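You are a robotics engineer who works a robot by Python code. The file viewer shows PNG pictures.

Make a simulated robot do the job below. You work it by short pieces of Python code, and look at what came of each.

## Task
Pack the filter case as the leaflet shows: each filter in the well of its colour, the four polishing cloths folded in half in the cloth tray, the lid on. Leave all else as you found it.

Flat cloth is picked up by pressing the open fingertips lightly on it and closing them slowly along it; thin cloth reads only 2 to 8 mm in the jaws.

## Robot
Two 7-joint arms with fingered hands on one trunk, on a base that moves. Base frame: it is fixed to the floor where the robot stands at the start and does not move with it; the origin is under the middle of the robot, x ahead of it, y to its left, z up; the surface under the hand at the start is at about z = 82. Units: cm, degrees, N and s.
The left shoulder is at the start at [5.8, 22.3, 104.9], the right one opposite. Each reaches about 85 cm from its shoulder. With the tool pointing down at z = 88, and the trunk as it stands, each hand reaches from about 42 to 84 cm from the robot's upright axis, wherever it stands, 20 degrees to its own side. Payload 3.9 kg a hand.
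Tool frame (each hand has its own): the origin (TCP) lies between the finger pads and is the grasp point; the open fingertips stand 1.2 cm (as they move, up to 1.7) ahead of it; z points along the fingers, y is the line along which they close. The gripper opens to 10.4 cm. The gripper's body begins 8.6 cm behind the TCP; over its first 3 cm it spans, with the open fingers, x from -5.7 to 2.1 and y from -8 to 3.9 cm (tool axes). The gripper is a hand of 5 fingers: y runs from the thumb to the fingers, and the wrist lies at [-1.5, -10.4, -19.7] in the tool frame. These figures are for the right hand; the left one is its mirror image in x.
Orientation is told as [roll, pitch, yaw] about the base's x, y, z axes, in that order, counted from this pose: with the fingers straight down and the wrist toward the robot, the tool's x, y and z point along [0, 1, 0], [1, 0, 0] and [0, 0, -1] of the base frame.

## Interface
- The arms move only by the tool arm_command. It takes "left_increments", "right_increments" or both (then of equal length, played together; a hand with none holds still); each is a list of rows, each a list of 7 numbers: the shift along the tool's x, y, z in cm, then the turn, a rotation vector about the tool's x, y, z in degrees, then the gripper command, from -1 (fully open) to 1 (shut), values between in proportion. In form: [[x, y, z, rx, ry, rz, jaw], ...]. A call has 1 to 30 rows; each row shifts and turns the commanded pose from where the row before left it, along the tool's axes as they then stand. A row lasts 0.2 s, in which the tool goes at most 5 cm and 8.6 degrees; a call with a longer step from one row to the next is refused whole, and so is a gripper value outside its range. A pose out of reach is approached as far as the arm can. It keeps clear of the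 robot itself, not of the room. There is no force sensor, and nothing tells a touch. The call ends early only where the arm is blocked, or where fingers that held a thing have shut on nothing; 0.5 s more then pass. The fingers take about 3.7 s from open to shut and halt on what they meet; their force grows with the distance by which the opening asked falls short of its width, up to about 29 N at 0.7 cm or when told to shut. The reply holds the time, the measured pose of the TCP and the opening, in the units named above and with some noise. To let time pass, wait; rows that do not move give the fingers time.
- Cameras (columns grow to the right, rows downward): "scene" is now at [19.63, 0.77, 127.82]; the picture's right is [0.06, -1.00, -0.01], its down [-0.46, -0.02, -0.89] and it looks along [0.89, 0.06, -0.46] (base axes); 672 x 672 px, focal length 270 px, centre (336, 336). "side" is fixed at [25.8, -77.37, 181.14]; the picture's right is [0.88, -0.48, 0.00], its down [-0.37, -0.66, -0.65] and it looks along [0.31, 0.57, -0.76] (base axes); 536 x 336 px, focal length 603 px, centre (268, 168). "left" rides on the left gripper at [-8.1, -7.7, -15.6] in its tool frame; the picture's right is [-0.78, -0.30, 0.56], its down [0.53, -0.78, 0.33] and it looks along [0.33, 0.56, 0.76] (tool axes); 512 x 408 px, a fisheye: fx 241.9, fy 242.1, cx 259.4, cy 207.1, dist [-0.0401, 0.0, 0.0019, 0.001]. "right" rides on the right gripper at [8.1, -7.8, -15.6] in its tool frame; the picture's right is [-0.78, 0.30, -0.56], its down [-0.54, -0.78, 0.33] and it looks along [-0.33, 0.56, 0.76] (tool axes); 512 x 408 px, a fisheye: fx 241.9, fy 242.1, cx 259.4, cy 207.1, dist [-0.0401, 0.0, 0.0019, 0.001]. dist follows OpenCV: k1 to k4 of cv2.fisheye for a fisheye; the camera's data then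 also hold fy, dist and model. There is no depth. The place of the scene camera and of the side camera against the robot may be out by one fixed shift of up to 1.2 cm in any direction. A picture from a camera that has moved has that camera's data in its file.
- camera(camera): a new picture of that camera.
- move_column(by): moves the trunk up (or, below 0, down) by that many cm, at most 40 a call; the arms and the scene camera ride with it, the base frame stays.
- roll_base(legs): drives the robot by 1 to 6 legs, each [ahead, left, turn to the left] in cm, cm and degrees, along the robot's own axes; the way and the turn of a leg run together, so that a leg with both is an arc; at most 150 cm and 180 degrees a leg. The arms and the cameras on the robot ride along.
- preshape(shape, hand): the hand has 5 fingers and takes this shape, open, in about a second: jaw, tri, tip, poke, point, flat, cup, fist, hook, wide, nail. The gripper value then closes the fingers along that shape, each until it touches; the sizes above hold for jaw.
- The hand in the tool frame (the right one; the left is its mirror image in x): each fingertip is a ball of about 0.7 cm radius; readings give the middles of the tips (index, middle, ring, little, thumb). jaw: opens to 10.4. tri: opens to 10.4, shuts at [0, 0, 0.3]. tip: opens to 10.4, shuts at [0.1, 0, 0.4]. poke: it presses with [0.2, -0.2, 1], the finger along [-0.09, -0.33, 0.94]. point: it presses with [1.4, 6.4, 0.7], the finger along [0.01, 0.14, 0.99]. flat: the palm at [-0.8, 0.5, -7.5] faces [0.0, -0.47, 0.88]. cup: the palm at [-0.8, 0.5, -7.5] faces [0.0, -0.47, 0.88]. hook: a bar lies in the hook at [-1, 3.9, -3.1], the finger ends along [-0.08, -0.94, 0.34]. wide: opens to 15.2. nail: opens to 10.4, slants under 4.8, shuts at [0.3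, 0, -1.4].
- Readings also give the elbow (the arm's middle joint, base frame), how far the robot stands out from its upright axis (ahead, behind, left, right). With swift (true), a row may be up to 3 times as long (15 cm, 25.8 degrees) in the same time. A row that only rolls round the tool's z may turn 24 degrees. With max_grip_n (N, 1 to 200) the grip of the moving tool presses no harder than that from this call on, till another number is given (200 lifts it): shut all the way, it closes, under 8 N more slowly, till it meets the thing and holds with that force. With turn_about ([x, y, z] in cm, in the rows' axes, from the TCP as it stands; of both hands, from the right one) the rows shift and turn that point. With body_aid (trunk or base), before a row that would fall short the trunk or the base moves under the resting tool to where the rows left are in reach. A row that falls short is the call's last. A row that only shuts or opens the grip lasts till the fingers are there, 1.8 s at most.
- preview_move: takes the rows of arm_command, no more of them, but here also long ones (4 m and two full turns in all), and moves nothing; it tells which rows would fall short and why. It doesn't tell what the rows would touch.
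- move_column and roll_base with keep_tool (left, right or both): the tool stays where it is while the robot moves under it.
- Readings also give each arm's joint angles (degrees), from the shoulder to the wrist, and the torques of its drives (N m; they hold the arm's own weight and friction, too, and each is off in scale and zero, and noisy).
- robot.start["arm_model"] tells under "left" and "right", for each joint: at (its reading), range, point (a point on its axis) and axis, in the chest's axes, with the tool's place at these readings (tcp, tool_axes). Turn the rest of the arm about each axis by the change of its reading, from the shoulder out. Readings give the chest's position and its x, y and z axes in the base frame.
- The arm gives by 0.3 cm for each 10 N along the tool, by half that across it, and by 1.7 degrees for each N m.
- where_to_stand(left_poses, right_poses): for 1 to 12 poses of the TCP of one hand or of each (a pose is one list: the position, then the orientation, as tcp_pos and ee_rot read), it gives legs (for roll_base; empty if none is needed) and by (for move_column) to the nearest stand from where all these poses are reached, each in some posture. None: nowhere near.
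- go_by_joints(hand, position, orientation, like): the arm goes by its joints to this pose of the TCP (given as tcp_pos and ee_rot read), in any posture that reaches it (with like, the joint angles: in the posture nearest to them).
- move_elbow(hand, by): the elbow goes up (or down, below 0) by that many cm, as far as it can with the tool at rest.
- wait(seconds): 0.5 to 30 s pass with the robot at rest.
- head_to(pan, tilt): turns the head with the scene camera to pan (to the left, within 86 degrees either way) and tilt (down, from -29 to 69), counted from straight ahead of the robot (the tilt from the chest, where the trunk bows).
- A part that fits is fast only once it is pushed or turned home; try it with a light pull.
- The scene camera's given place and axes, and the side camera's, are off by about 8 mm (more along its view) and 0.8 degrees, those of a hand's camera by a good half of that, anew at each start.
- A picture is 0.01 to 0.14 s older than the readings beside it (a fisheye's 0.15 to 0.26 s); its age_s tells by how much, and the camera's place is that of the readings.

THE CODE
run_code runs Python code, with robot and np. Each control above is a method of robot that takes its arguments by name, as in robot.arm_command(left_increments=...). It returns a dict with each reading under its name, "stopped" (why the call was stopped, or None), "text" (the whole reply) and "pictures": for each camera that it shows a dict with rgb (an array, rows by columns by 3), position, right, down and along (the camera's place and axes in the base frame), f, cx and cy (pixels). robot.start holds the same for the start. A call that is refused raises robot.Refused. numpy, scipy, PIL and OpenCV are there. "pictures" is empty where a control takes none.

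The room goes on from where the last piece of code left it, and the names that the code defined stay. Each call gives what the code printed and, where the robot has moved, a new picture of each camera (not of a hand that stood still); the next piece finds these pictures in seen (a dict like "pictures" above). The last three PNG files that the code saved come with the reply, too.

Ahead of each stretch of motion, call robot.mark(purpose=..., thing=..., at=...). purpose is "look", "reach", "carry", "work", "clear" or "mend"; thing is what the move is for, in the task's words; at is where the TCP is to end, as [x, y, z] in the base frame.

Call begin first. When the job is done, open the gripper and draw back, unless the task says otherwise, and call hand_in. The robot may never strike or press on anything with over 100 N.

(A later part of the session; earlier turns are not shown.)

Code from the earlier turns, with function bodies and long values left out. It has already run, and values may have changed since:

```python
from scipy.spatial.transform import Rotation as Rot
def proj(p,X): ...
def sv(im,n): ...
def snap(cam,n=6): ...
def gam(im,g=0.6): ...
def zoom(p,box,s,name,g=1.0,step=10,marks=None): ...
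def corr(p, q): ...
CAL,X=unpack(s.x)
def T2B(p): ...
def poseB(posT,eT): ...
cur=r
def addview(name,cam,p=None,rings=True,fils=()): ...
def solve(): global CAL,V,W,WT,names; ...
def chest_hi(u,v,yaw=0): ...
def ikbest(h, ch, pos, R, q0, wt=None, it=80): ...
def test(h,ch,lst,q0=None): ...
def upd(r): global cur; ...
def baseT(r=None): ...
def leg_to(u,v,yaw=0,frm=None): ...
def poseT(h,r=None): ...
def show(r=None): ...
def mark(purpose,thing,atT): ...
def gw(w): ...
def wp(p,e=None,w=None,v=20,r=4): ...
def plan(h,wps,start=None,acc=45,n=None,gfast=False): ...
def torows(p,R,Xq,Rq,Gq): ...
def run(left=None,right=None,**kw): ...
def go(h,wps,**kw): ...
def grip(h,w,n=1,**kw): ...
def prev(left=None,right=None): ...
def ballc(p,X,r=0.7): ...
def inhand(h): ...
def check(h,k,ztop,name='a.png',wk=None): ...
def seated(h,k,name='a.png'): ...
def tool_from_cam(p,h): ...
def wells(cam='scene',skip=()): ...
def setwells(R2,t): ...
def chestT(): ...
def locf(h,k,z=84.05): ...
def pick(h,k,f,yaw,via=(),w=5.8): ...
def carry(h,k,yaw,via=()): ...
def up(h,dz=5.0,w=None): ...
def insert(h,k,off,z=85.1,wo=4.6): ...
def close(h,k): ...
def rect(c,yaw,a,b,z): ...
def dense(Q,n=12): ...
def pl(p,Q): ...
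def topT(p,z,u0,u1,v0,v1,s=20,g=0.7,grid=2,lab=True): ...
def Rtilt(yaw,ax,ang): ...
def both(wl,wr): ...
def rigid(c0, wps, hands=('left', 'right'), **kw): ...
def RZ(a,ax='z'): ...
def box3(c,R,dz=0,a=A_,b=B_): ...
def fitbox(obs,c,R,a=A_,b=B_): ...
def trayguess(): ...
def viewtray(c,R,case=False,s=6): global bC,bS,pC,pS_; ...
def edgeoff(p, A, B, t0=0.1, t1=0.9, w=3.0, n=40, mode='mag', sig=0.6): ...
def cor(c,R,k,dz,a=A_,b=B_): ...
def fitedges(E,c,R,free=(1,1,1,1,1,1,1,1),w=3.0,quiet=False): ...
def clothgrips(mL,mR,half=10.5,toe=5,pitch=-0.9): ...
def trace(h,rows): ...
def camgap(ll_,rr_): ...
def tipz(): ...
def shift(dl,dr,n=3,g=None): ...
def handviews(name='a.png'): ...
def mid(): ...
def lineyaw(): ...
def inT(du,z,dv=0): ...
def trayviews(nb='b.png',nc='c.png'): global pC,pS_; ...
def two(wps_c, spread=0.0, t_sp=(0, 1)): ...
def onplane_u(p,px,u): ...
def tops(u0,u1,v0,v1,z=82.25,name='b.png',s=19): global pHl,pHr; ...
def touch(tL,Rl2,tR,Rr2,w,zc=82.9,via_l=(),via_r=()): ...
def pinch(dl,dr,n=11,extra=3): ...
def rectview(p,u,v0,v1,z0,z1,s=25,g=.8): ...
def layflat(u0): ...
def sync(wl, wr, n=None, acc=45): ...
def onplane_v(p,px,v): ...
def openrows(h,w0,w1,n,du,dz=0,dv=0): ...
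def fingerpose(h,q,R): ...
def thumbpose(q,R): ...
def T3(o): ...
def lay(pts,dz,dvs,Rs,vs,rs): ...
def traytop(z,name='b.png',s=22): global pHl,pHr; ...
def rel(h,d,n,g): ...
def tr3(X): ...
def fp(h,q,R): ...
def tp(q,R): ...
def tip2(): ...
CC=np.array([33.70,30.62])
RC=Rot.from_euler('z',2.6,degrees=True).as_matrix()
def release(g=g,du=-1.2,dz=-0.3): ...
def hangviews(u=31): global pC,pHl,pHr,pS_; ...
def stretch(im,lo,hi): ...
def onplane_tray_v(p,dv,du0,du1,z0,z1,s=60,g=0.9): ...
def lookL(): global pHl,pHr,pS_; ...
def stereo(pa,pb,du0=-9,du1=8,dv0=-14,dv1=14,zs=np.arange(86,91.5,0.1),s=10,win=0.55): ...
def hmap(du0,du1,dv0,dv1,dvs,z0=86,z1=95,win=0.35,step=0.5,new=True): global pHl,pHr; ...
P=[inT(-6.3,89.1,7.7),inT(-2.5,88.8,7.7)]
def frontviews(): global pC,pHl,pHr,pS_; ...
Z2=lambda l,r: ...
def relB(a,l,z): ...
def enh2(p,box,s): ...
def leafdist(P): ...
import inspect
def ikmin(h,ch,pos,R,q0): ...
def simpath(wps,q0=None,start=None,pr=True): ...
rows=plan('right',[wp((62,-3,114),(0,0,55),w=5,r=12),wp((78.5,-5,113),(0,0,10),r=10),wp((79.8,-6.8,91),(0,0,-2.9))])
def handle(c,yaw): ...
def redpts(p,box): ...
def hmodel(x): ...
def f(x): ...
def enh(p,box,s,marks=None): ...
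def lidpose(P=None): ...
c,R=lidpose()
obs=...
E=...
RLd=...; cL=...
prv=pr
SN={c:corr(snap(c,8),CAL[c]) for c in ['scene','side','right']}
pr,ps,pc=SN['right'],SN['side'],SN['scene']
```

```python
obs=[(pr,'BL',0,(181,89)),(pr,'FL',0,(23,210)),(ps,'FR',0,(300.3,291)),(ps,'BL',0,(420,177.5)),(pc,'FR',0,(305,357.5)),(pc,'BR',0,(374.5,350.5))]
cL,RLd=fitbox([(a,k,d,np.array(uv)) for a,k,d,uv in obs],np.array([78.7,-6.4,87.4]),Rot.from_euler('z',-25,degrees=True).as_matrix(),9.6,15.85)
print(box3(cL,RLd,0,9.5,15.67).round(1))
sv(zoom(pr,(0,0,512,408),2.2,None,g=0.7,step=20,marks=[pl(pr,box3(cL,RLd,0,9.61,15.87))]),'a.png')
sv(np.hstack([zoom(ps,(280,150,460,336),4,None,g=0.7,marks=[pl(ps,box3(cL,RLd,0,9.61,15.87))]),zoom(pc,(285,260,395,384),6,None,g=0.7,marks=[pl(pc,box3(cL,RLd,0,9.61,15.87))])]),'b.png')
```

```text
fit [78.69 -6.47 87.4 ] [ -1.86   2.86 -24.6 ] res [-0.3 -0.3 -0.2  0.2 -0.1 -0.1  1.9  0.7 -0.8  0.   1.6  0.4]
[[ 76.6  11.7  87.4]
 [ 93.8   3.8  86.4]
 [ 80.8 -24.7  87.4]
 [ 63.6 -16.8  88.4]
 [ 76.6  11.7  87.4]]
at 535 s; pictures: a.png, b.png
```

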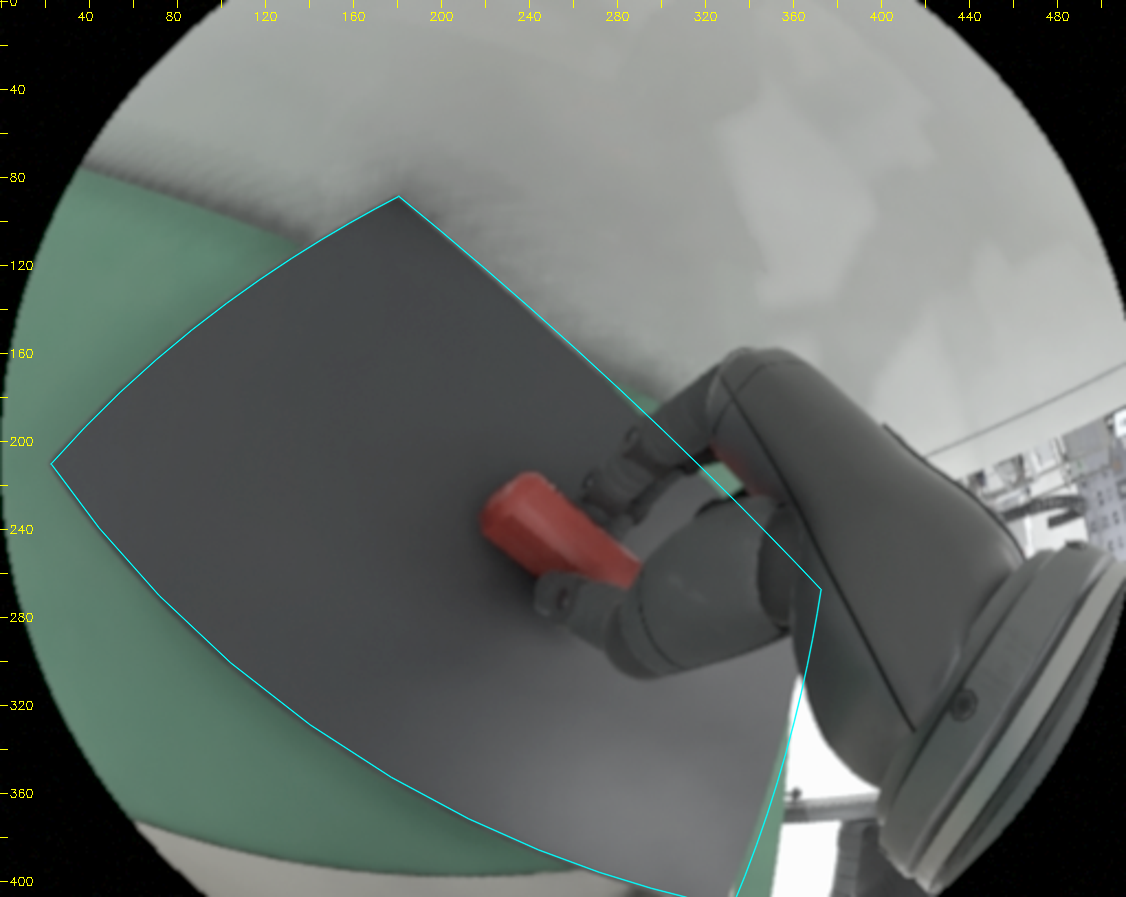

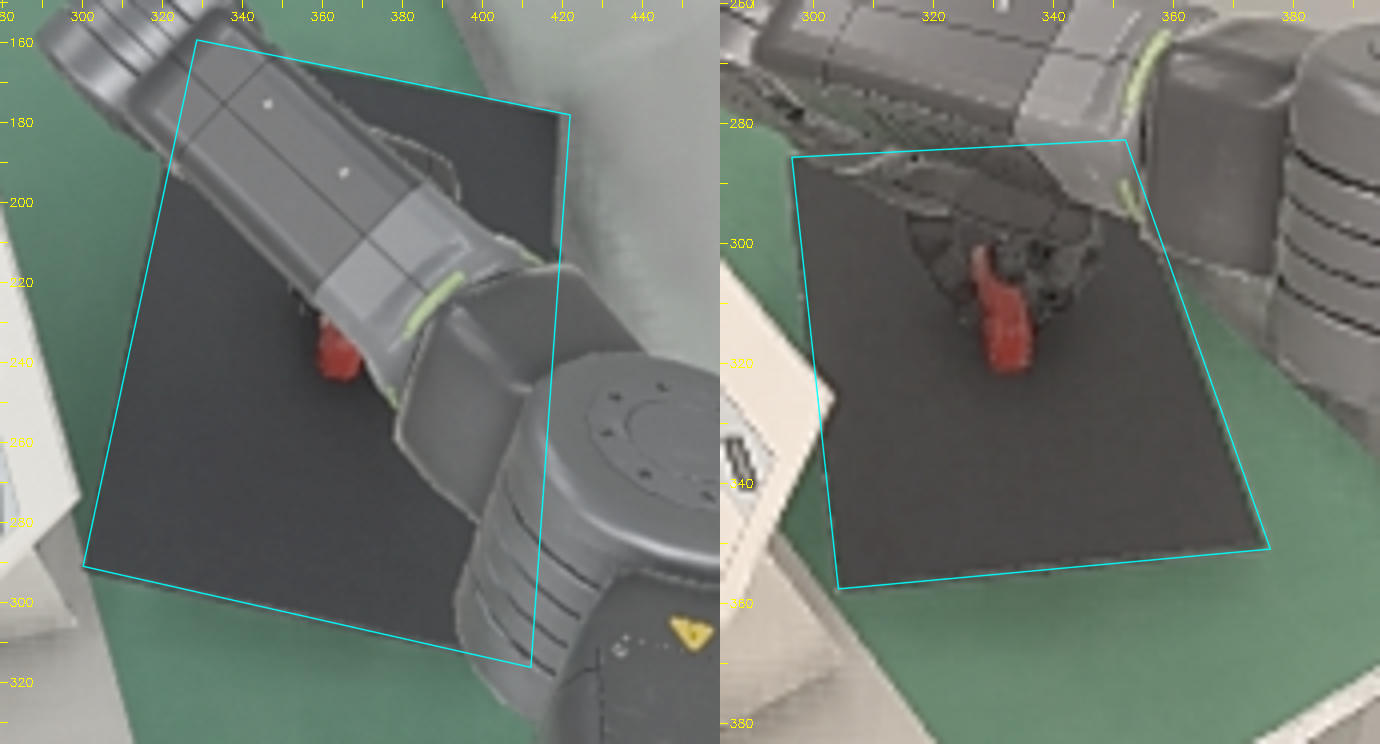

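```python
mark('mend','lid',(79.3,-6.6,84.65))
r=run(right=plan('right',[wp((78.8,-6.5,86.8),(0,-0.5,-2),v=7,r=1),wp((79.3,-6.6,84.65),(0,0,0),v=3)]),max_grip_n=10); show()
print(np.round(cur['right_fingertips'],2))
SN={c:corr(snap(c,8),CAL[c]) for c in ['scene','side','right']}
pr,ps,pc=SN['right'],SN['side'],SN['scene']
sv(zoom(pr,(0,0,512,408),2.2,None,g=0.7,step=20),'a.png')
```

```text
t 537.7 base [ 40.76 -64.22  91.4 ] chest z 125.13
  left [ 14.08 -25.61 100.96] [ 0.1  0.  91.1] w 3.76 tip q [77.6, 72.7, -86.2, 134.6, 47.3, -70.9, 68.7] elb [-13. -53. 123.]
  right [79.28 -6.64 84.74] [-0.2 -0.1 -0.1] w 1.22 tri q [65.0, 31.7, -79.8, 52.4, 41.1, -90.4, 116.8] elb [ 78. -36. 113.]
[[ 0.96  1.17  0.41]
 [-0.89  1.32  0.3 ]
 [-2.68 -0.39 -6.57]
 [-3.63 -0.58 -6.98]
 [-0.11 -1.61  0.28]]
at 538 s; pictures: scene, right, side, a.png
```

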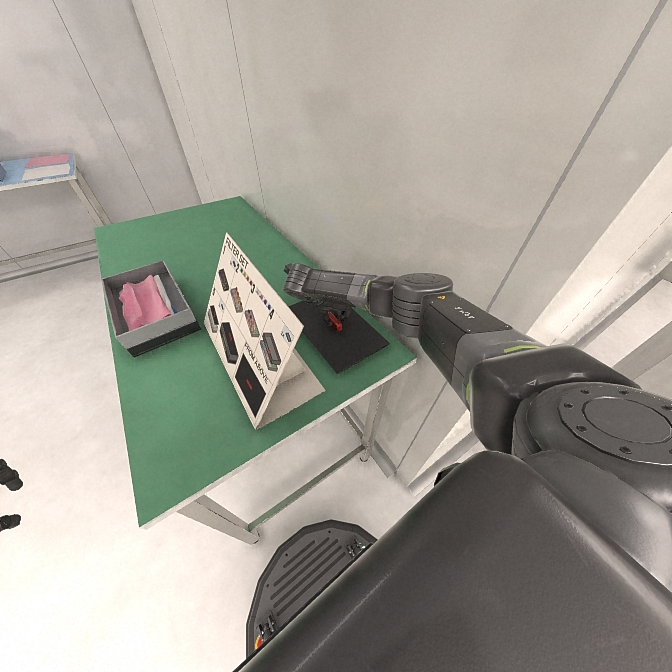

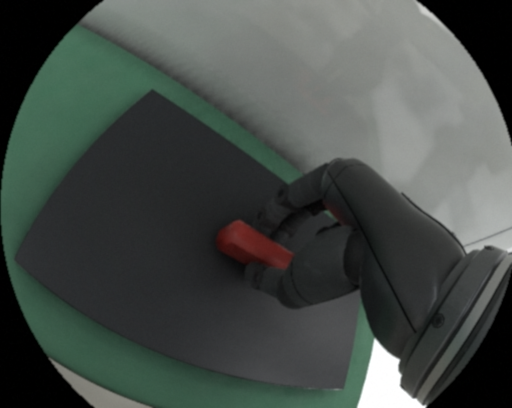

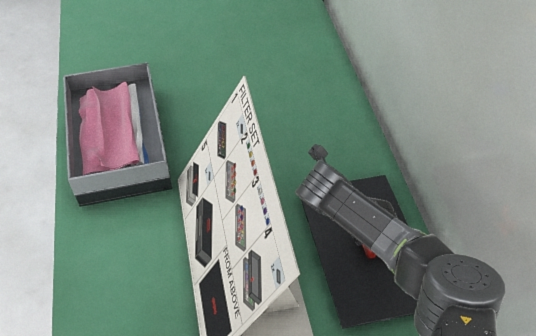

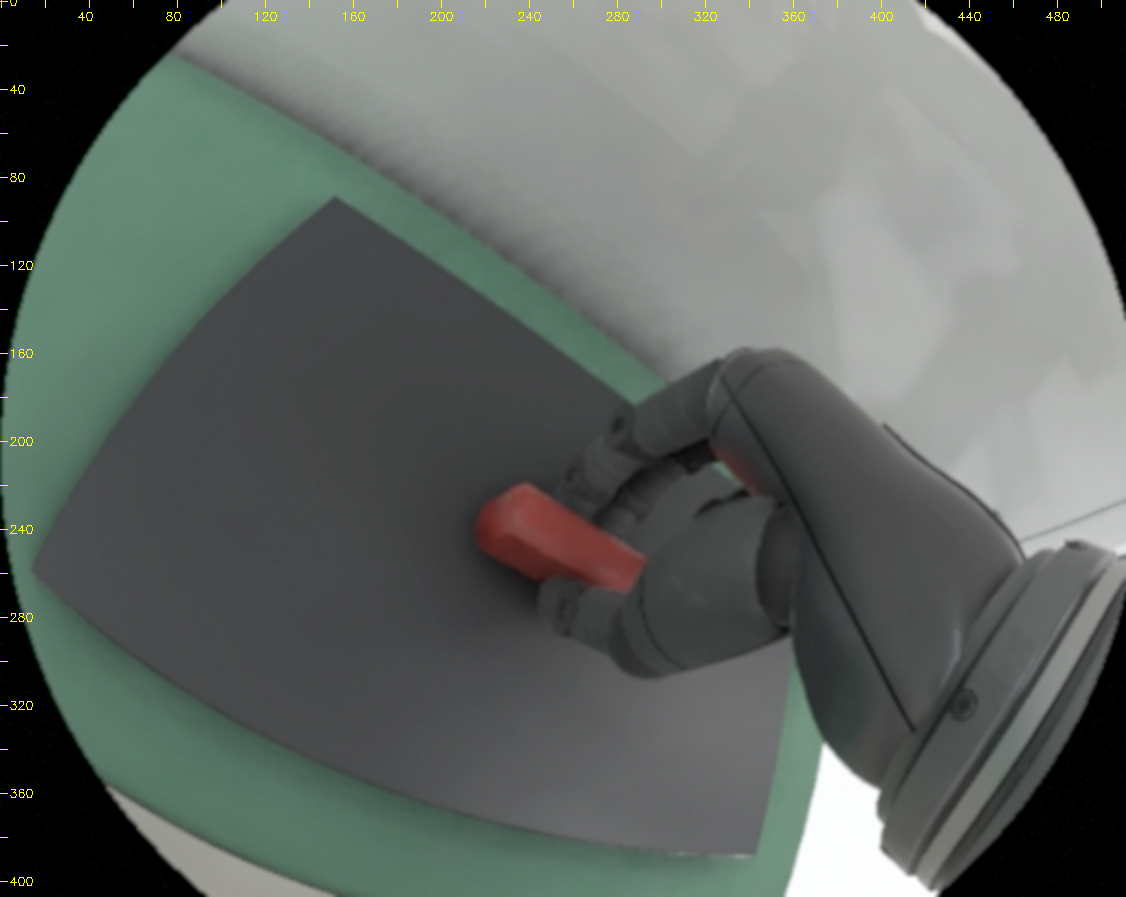

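```python
P2=poseT('right'); LID2=dict(SN)
mark('carry','lid',(79.2,-6.5,90))
r=run(right=plan('right',[wp((79.2,-6.5,90),(0,0,0),v=6)])+[[0,0,0,0,0,0,1]]*2); show()
print(np.round(cur['right_fingertips'],2))
prv=pr
SN={c:corr(snap(c,8),CAL[c]) for c in ['scene','side','right']}
pr,ps,pc=SN['right'],SN['side'],SN['scene']
sv(np.hstack([gam(prv['rgb'],.7),gam(pr['rgb'],.7)]),'a.png')
r=upd(robot.camera(camera='right')); print(r.get('time_s'), r.get('right_fingertips'))
```

```text
t 539.4 base [ 40.76 -64.22  91.4 ] chest z 125.05
  left [ 14.11 -25.59 100.96] [ 0.1  0.  91.1] w 3.76 tip q [77.8, 72.7, -86.1, 134.7, 47.5, -71.0, 68.7] elb [-13. -53. 123.]
  right [79.25 -6.54 89.96] [ 0.   0.3 -0.1] w 1.24 tri q [69.5, 35.5, -79.7, 59.7, 43.5, -96.3, 116.4] elb [ 80. -36. 116.]
[[ 0.96  1.25  0.35]
 [-0.92  1.33  0.34]
 [-2.68 -0.39 -6.57]
 [-3.63 -0.58 -6.98]
 [ 0.14 -1.58  0.33]]
None None
at 539 s; pictures: scene, right, side, a.png
```

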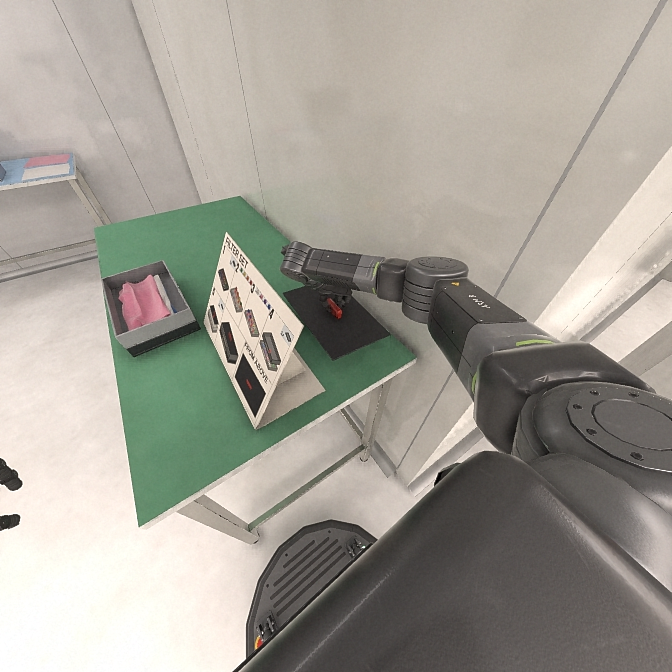

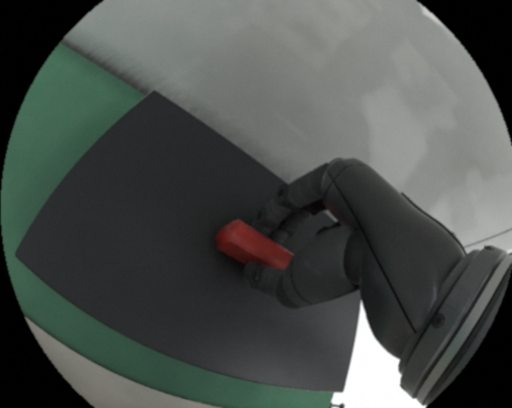

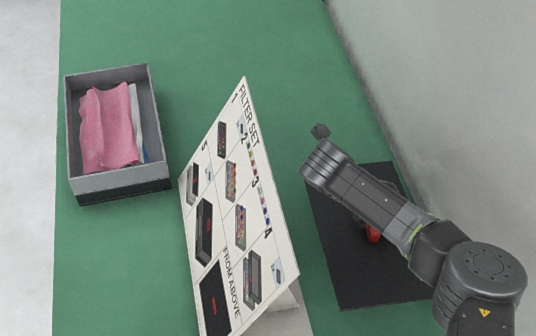

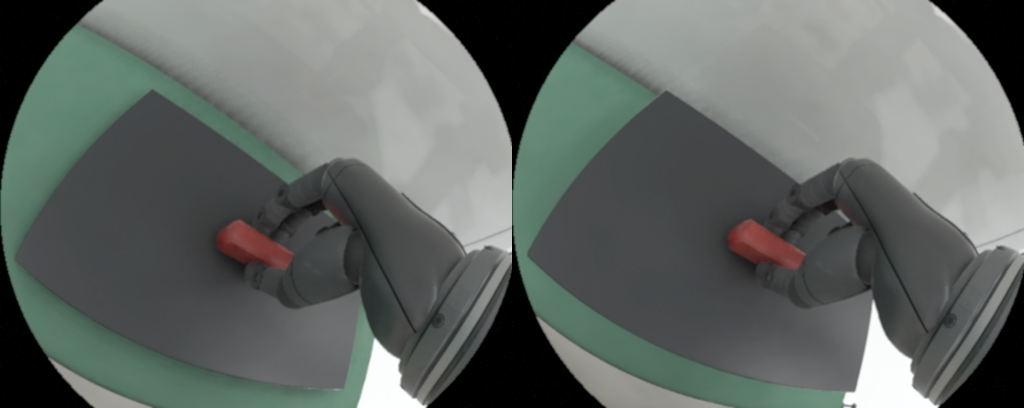

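```python
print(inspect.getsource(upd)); show()
ch=chestT()
wps=[wp((78.3,-5.5,106),(0,0,0),v=16,r=6),wp((75.5,-3.5,116),(0,0,8),v=16,r=6),wp((62,-4,116),(0,0,50),v=16,r=10),wp((49,-16,115),(0,0,94),v=16)]
rows=simpath(wps,pr=False)
P=poseT('right'); LT=P[1].T@(np.array([79.1,-6.5,88.3])-P[0]); LR=P[1].T
for p,R in trace('right',rows):
    c,Rl=lidpose((p,R)); Q=dense(box3(c,Rl,-1,9.6,15.8)); print(p.round(0),'leaf',leafdist(Q).min().round(1),'max u',Q[:,0].max().round(1),'lid bottom',Q[:,2].min().round(1))
prev(right=rows)
```

```text
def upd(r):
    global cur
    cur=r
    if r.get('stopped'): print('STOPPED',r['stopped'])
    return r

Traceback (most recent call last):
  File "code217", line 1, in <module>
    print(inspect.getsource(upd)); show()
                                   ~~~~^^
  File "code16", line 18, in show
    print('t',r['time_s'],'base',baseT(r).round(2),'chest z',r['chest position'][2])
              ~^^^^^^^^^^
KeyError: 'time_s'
at 539 s; pictures: none, as the robot has not moved
```

```python
upd(robot.wait(seconds=0.5)); show(); print(np.round(cur['right_fingertips'],2))
ch=chestT()
wps=[wp((78.3,-5.5,106),(0,0,0),v=16,r=6),wp((75.5,-3.5,116),(0,0,8),v=16,r=6),wp((62,-4,116),(0,0,50),v=16,r=10),wp((49,-16,115),(0,0,94),v=16)]
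rows=simpath(wps,pr=False)
P=poseT('right'); LT=P[1].T@(np.array([79.1,-6.5,88.3])-P[0]); LR=P[1].T
for p,R in trace('right',rows):
    c,Rl=lidpose((p,R)); Q=dense(box3(c,Rl,-1,9.6,15.8)); print(p.round(0),'leaf',leafdist(Q).min().round(1),'max u',Q[:,0].max().round(1),'lid bottom',Q[:,2].min().round(1))
prev(right=rows)
```

```text
t 539.9 base [ 40.76 -64.22  91.4 ] chest z 125.05
  left [ 14.1  -25.61 100.96] [ 0.1  0.  91.1] w 3.76 tip q [77.7, 72.7, -86.1, 134.7, 47.5, -71.0, 68.7] elb [-13. -53. 123.]
  right [79.26 -6.56 89.96] [ 0.   0.3 -0.1] w 1.24 tri q [69.5, 35.5, -79.7, 59.8, 43.5, -96.3, 116.4] elb [ 80. -36. 116.]
[[ 0.96  1.25  0.35]
 [-0.92  1.33  0.34]
 [-2.68 -0.39 -6.57]
 [-3.63 -0.58 -6.98]
 [ 0.14 -1.58  0.33]]
max elbow u [79.9 80.4] 26
[79. -6. 91.] leaf 6.2 max u 88.6 lid bottom 88.2
[79. -6. 94.] leaf 6.4 max u 88.5 lid bottom 90.9
[79. -6. 97.] leaf 6.7 max u 88.3 lid bottom 94.0
[ 79.  -6. 100.] leaf 6.9 max u 88.1 lid bottom 97.1
[ 78.  -6. 103.] leaf 7.1 max u 87.9 lid bottom 100.2
[ 78.  -5. 106.] leaf 7.0 max u 87.5 lid bottom 103.2
[ 77.  -5. 109.] leaf 6.2 max u 87.5 lid bottom 106.3
[ 77.  -4. 112.] leaf 5.2 max u 87.3 lid bottom 109.2
[ 75.  -4. 114.] leaf 4.2 max u 86.3 lid bottom 111.7
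[ 73.  -4. 115.] leaf 4.1 max u 86.0 lid bottom 112.6
[ 72.  -4. 116.] leaf 4.5 max u 85.9 lid bottom 113.0
[ 71.  -4. 116.] leaf 4.8 max u 85.5 lid bottom 113.2
[ 69.  -4. 116.] leaf 4.8 max u 84.7 lid bottom 113.3
[ 67.  -4. 116.] leaf 4.8 max u 83.8 lid bottom 113.3
[ 65.  -4. 116.] leaf 4.8 max u 82.7 lid bottom 113.3
[ 64.  -5. 116.] leaf 4.8 max u 81.5 lid bottom 113.2
[ 62.  -5. 116.] leaf 4.7 max u 80.2 lid bottom 113.2
[ 60.  -6. 116.] leaf 4.6 max u 78.7 lid bottom 113.1
[ 59.  -7. 116.] leaf 4.5 max u 77.2 lid bottom 113.0
[ 57.  -9. 116.] leaf 4.4 max u 75.4 lid bottom 112.9
[ 56. -10. 116.] leaf 4.4 max u 73.5 lid bottom 112.8
[ 54. -11. 115.] leaf 4.3 max u 71.5 lid bottom 112.7
[ 52. -13. 115.] leaf 4.1 max u 69.3 lid bottom 112.6
[ 51. -14. 115.] leaf 3.9 max u 66.9 lid bottom 112.4
[ 49. -16. 115.] leaf 3.9 max u 65.6 lid bottom 112.3
[ 49. -16. 115.] leaf 3.9 max u 65.4 lid bottom 112.3
every row is in reach
right fingertips at the last pose, as now bent (base frame): [[41.4, -28.5, 114.5], [43.1, -28.9, 114.6], [44.4, -31.0, 121.5], [45.4, -31.4, 121.9], [41.5, -31.5, 114.6]]
at 540 s; pictures: scene, side
```

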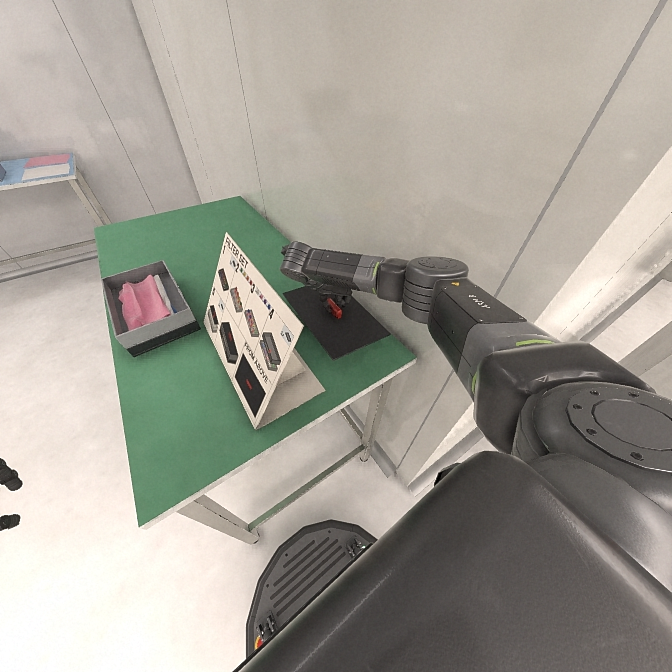

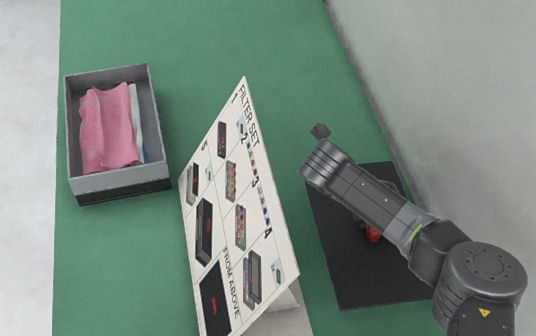

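```python
wps=[wp((78.3,-5.5,107),(0,0,0),v=16,r=6),wp((75.5,-3.5,116.5),(0,0,8),v=16,r=6),wp((62,-4,116.5),(0,0,50),v=16,r=10),wp((48,-17,116),(0,0,94),v=16)]
mark('carry','lid',(48,-17,116))
r=run(right=plan('right',wps,acc=30)); show(); print(np.round(cur['right_fingertips'],2))
```

```text
t 545.7 base [ 40.76 -64.22  91.4 ] chest z 125.26
  left [ 14.03 -25.6  100.93] [ 0.   0.  91.1] w 3.76 tip q [77.5, 72.6, -86.3, 134.5, 47.1, -70.8, 68.8] elb [-12. -53. 123.]
  right [ 47.91 -17.23 115.93] [ 0.  -0.3 94.4] w 1.16 tri q [93.4, 33.6, -74.1, 112.6, 63.0, -94.7, 71.0] elb [ 79. -34. 128.]
[[ 0.89  1.38  0.54]
 [-0.93  1.38  0.43]
 [-2.68 -0.39 -6.57]
 [-3.63 -0.58 -6.98]
 [ 0.05 -1.52  0.32]]
at 546 s; pictures: scene, right, side
```

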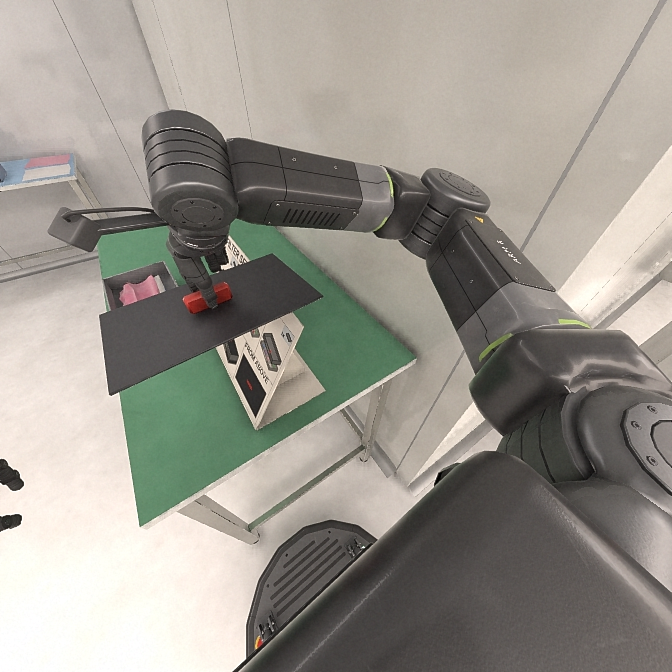

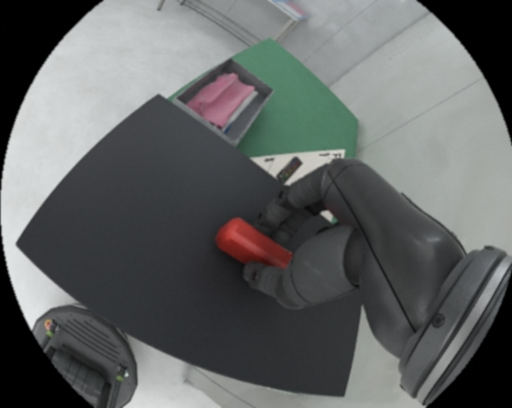

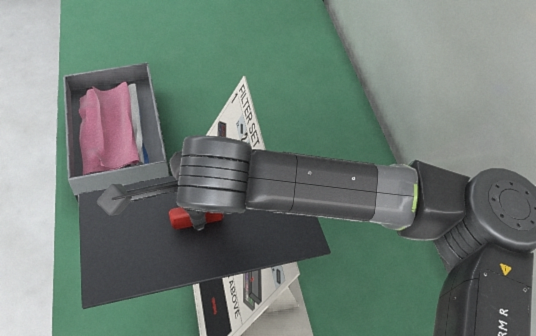

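```python
V1={c:corr(snap(c,8),CAL[c]) for c in ['scene','side','right','left']}; PV1=poseT('right')
l1=leg_to(-15,-32,15); l2=leg_to(-13,38,0,frm=(-15,-32,15)); print(l1,l2)
mark('carry','lid',(34,30,116))
r=upd(robot.roll_base(legs=[l1,l2])); show(); print(np.round(cur['right_fingertips'],2))
mark('look','lid',(34,30,116))
r=upd(robot.head_to(pan=-10,tilt=54)); show()
```

```text
[-8.2, 68.95, -76.4] [11.15, 69.34, -15.0]
t 554.4 base [-11.02  38.35  -1.2 ] chest z 125.26
  left [ 28.37  63.27 100.94] [ 0.   0.  -1.2] w 3.76 tip q [77.5, 72.6, -86.3, 134.5, 47.1, -70.7, 68.8] elb [  2.  91. 123.]
  right [ 35.39  29.07 115.92] [ 0.  -0.3  2. ] w 1.07 tri q [93.4, 33.5, -74.1, 112.6, 63.0, -94.7, 71.1] elb [ 18.  -1. 128.]
[[ 0.89  1.38  0.54]
 [-0.78  1.32  0.42]
 [-2.68 -0.39 -6.57]
 [-3.63 -0.58 -6.98]
 [ 0.05 -1.52  0.32]]
t 555.6 base [-11.02  38.35  -1.2 ] chest z 125.26
  left [ 28.39  63.26 100.93] [ 0.   0.  -1.3] w 3.76 tip q [77.5, 72.6, -86.3, 134.5, 47.1, -70.8, 68.8] elb [  2.  91. 123.]
  right [ 35.41  29.07 115.91] [ 0.  -0.3  2. ] w 1.07 tri q [93.4, 33.6, -74.1, 112.6, 63.0, -94.7, 71.1] elb [ 18.  -1. 127.]
at 556 s; pictures: scene, right, left, side
```

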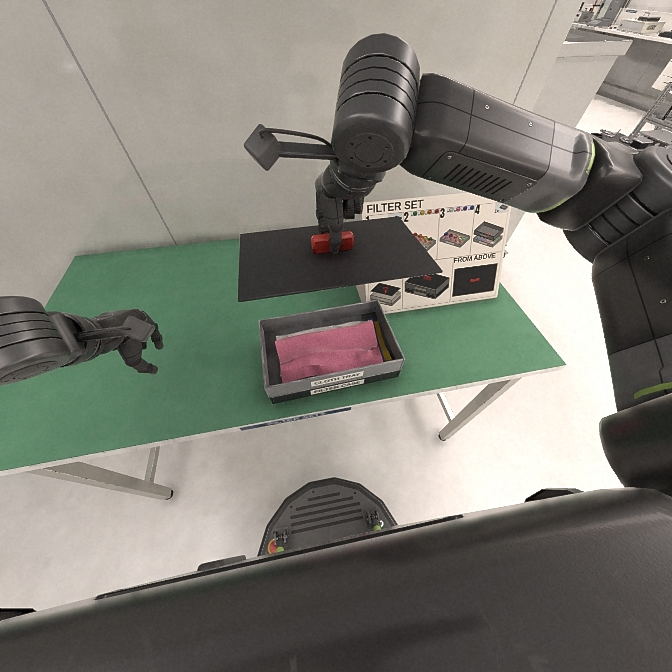

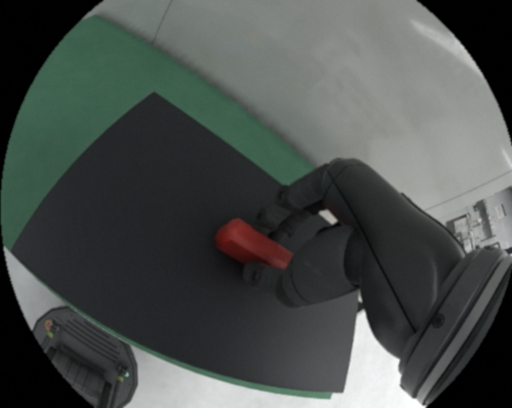

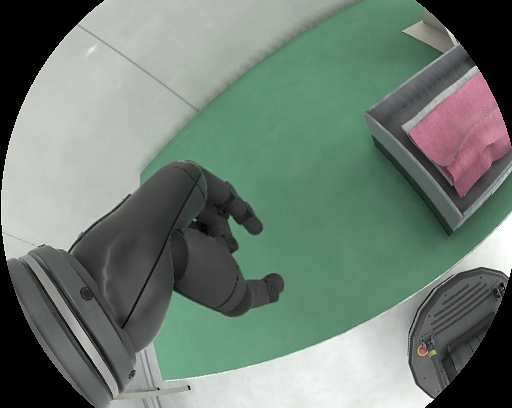

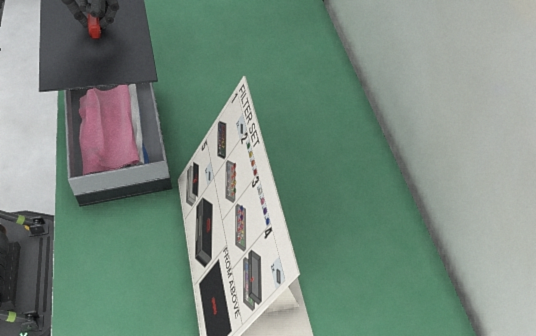

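```python
V2={c:corr(snap(c,10),CAL[c]) for c in ['scene','side','right','left']}; PV2=poseT('right')
print(CC,Rot.from_matrix(RC).as_euler('xyz',degrees=True))
TC=np.array([CC[0],CC[1],90.5])
def ov(p,box,s,L,g=.7): return zoom(p,box,s,None,g=g,marks=[pl(p,Q) for Q in L])
sv(ov(V2['scene'],(245,290,420,410),7,[box3(TC,RC,0)]),'a.png')
sv(ov(V2['left'],(350,30,512,245),5,[box3(TC,RC,0)]),'b.png')
sv(np.hstack([ov(V1['side'],(55,50,185,215),5,[box3(TC,RC,0)]),ov(V1['right'],(160,40,290,205),5,[box3(TC,RC,0)])]),'c.png')
```

```text
[33.7  30.62] [0.  0.  2.6]
at 556 s; pictures: a.png, b.png, c.png
```

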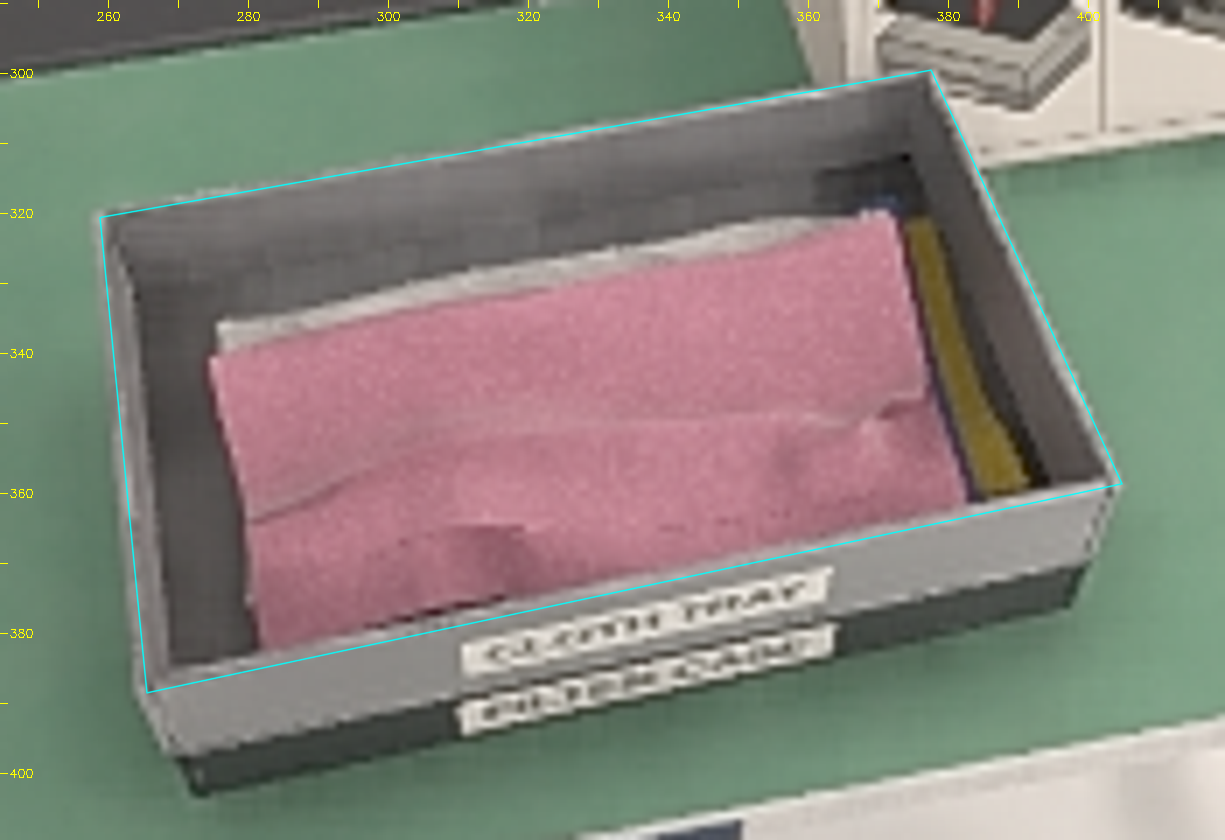

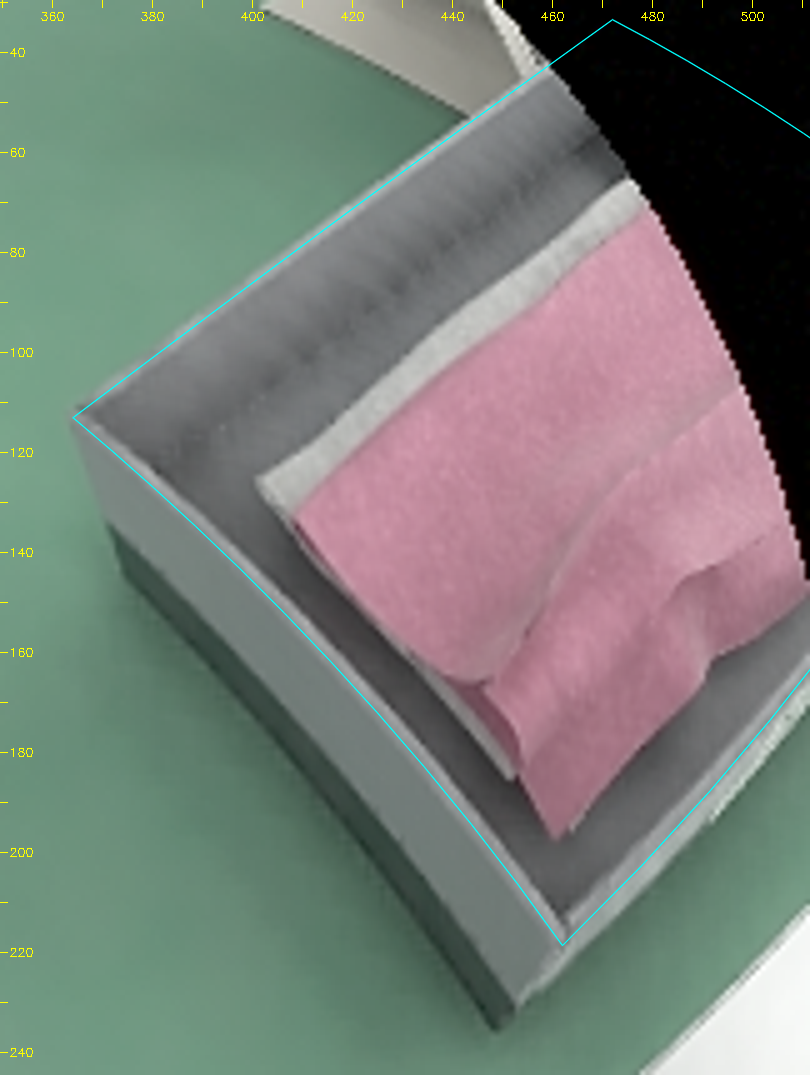

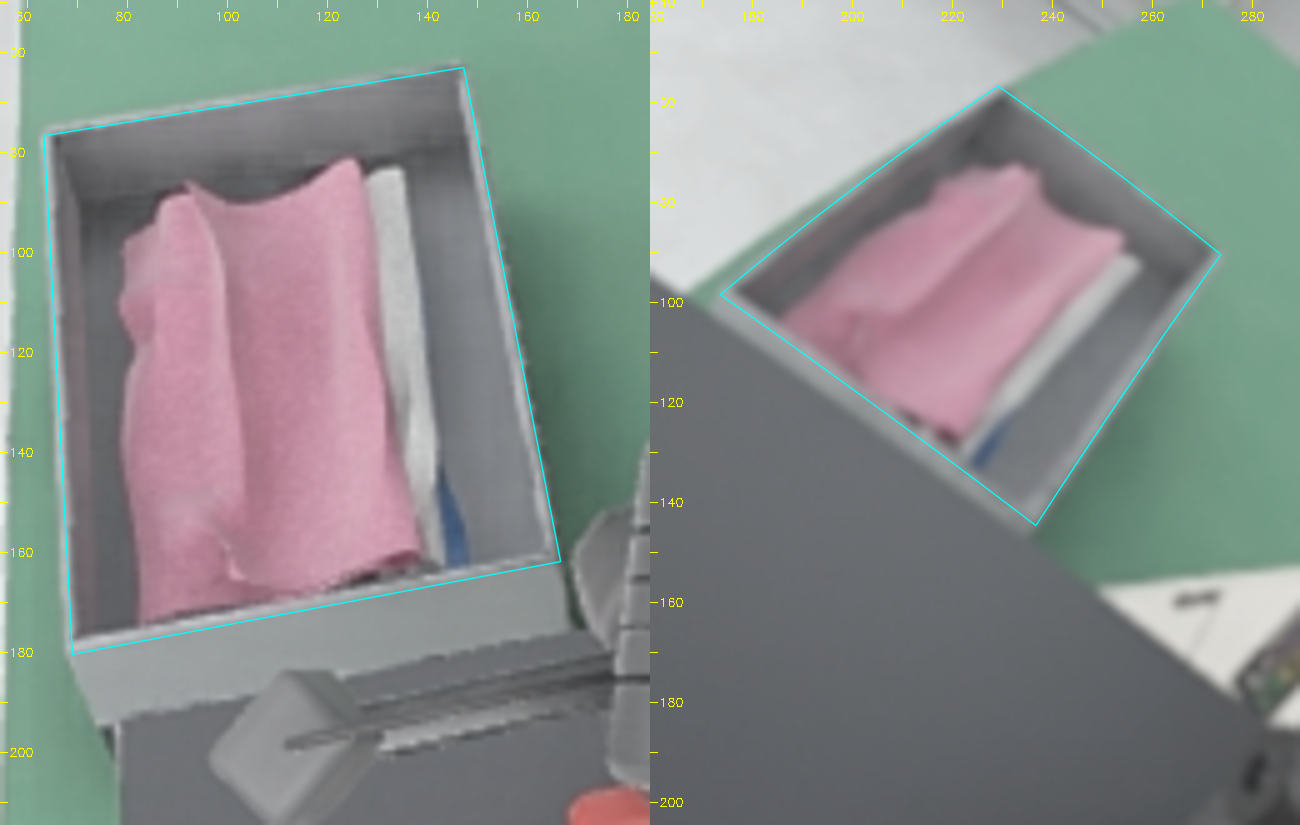

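```python
sc,sl_,ss,sr=V2['scene'],V2['left'],V1['side'],V1['right']; s2=V2['side']
ET=[(sc,'BL',0,'BR',0,.03,.4,'green'),(sc,'BL',0,'BR',0,.4,.78,'green'),(sc,'FL',0,'BL',0,.1,.5,'green'),(sc,'FL',0,'BL',0,.5,.95,'green'),(sc,'FR',0,'BR',0,.05,.65,'green'),
    (sl_,'BL',0,'BR',0,.03,.25,'green'),(sl_,'BL',0,'BR',0,.25,.5,'green'),
    (ss,'FL',0,'BL',0,.1,.9,'green'),(ss,'FL',0,'FR',0,.05,.5,'green'),(ss,'FL',0,'FR',0,.5,.95,'green'),(ss,'BL',0,'BR',0,.03,.3,'green'),
    (sr,'FL',0,'BL',0,.15,.95,'green'),(sr,'BL',0,'BR',0,.05,.5,'green'),(sr,'BL',0,'BR',0,.5,.95,'green'),(sr,'FL',0,'FR',0,.1,.9,'green')]
cT,RTr=fitedges(ET,TC,RC,free=(1,1,1,0,0,1,1,1),w=2.5)
# corner fit
obs=[(sc,'BL',0,(258.7,319.8)),(sc,'BR',0,(378,299.7)),(sc,'FR',0,(403.8,358.6)),(sc,'FL',0,(264.3,387.8)),(sl_,'BL',0,(364.3,111.6)),(sl_,'FL',0,(462.5,218.3)),
     (ss,'FL',0,(63.5,75.6)),(ss,'BL',0,(147.6,62.4)),(ss,'BR',0,(166,161.6)),(ss,'FR',0,(68.3,179.8))]
_=fitbox([(a,k,d,np.array(uv)) for a,k,d,uv in obs],TC,RC,9.55,15.75)
c,Rl=lidpose()
sv(ov(V2['scene'],(230,205,450,310),5.5,[box3(c,Rl,0)]),'a.png')
sv(ov(V2['right'],(0,70,380,408),3,[box3(c,Rl,0)]),'b.png')
sv(ov(V2['side'],(30,0,170,100),7,[box3(c,Rl,0)]),'c.png')
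```

```text
offs [-0.7 -0.6 -1.4 -1.1  0.3 -1.3 -1.  -1.4  0.7  1.2 -0.8 -0.3 -0.7 -0.8 -0.8] g [11.  9.  8. 10. 11. 10.  9. 12. 11. 10. 10. 10.  8.  6.  5.]
res [ 0.   0.  -0.  -0.1 -0.   0.  -0.1  0.4 -0.  -0.3 -0.1 -0.2  0.1  0.2  1.3]
pose [33.7  30.73 90.54] [0.   0.   2.45] size 9.66 15.85
fit [33.68 30.58 90.67] [0.12 0.31 2.33] res [-0.1  0.   0.1 -0.5  1.7 -0.   0.5  0.2 -1.   0.2 -0.6 -0.  -0.6 -0.2 -0.1 -0.1  0.3  0.5 -0.4  0.3]
at 556 s; pictures: a.png, b.png, c.png
```

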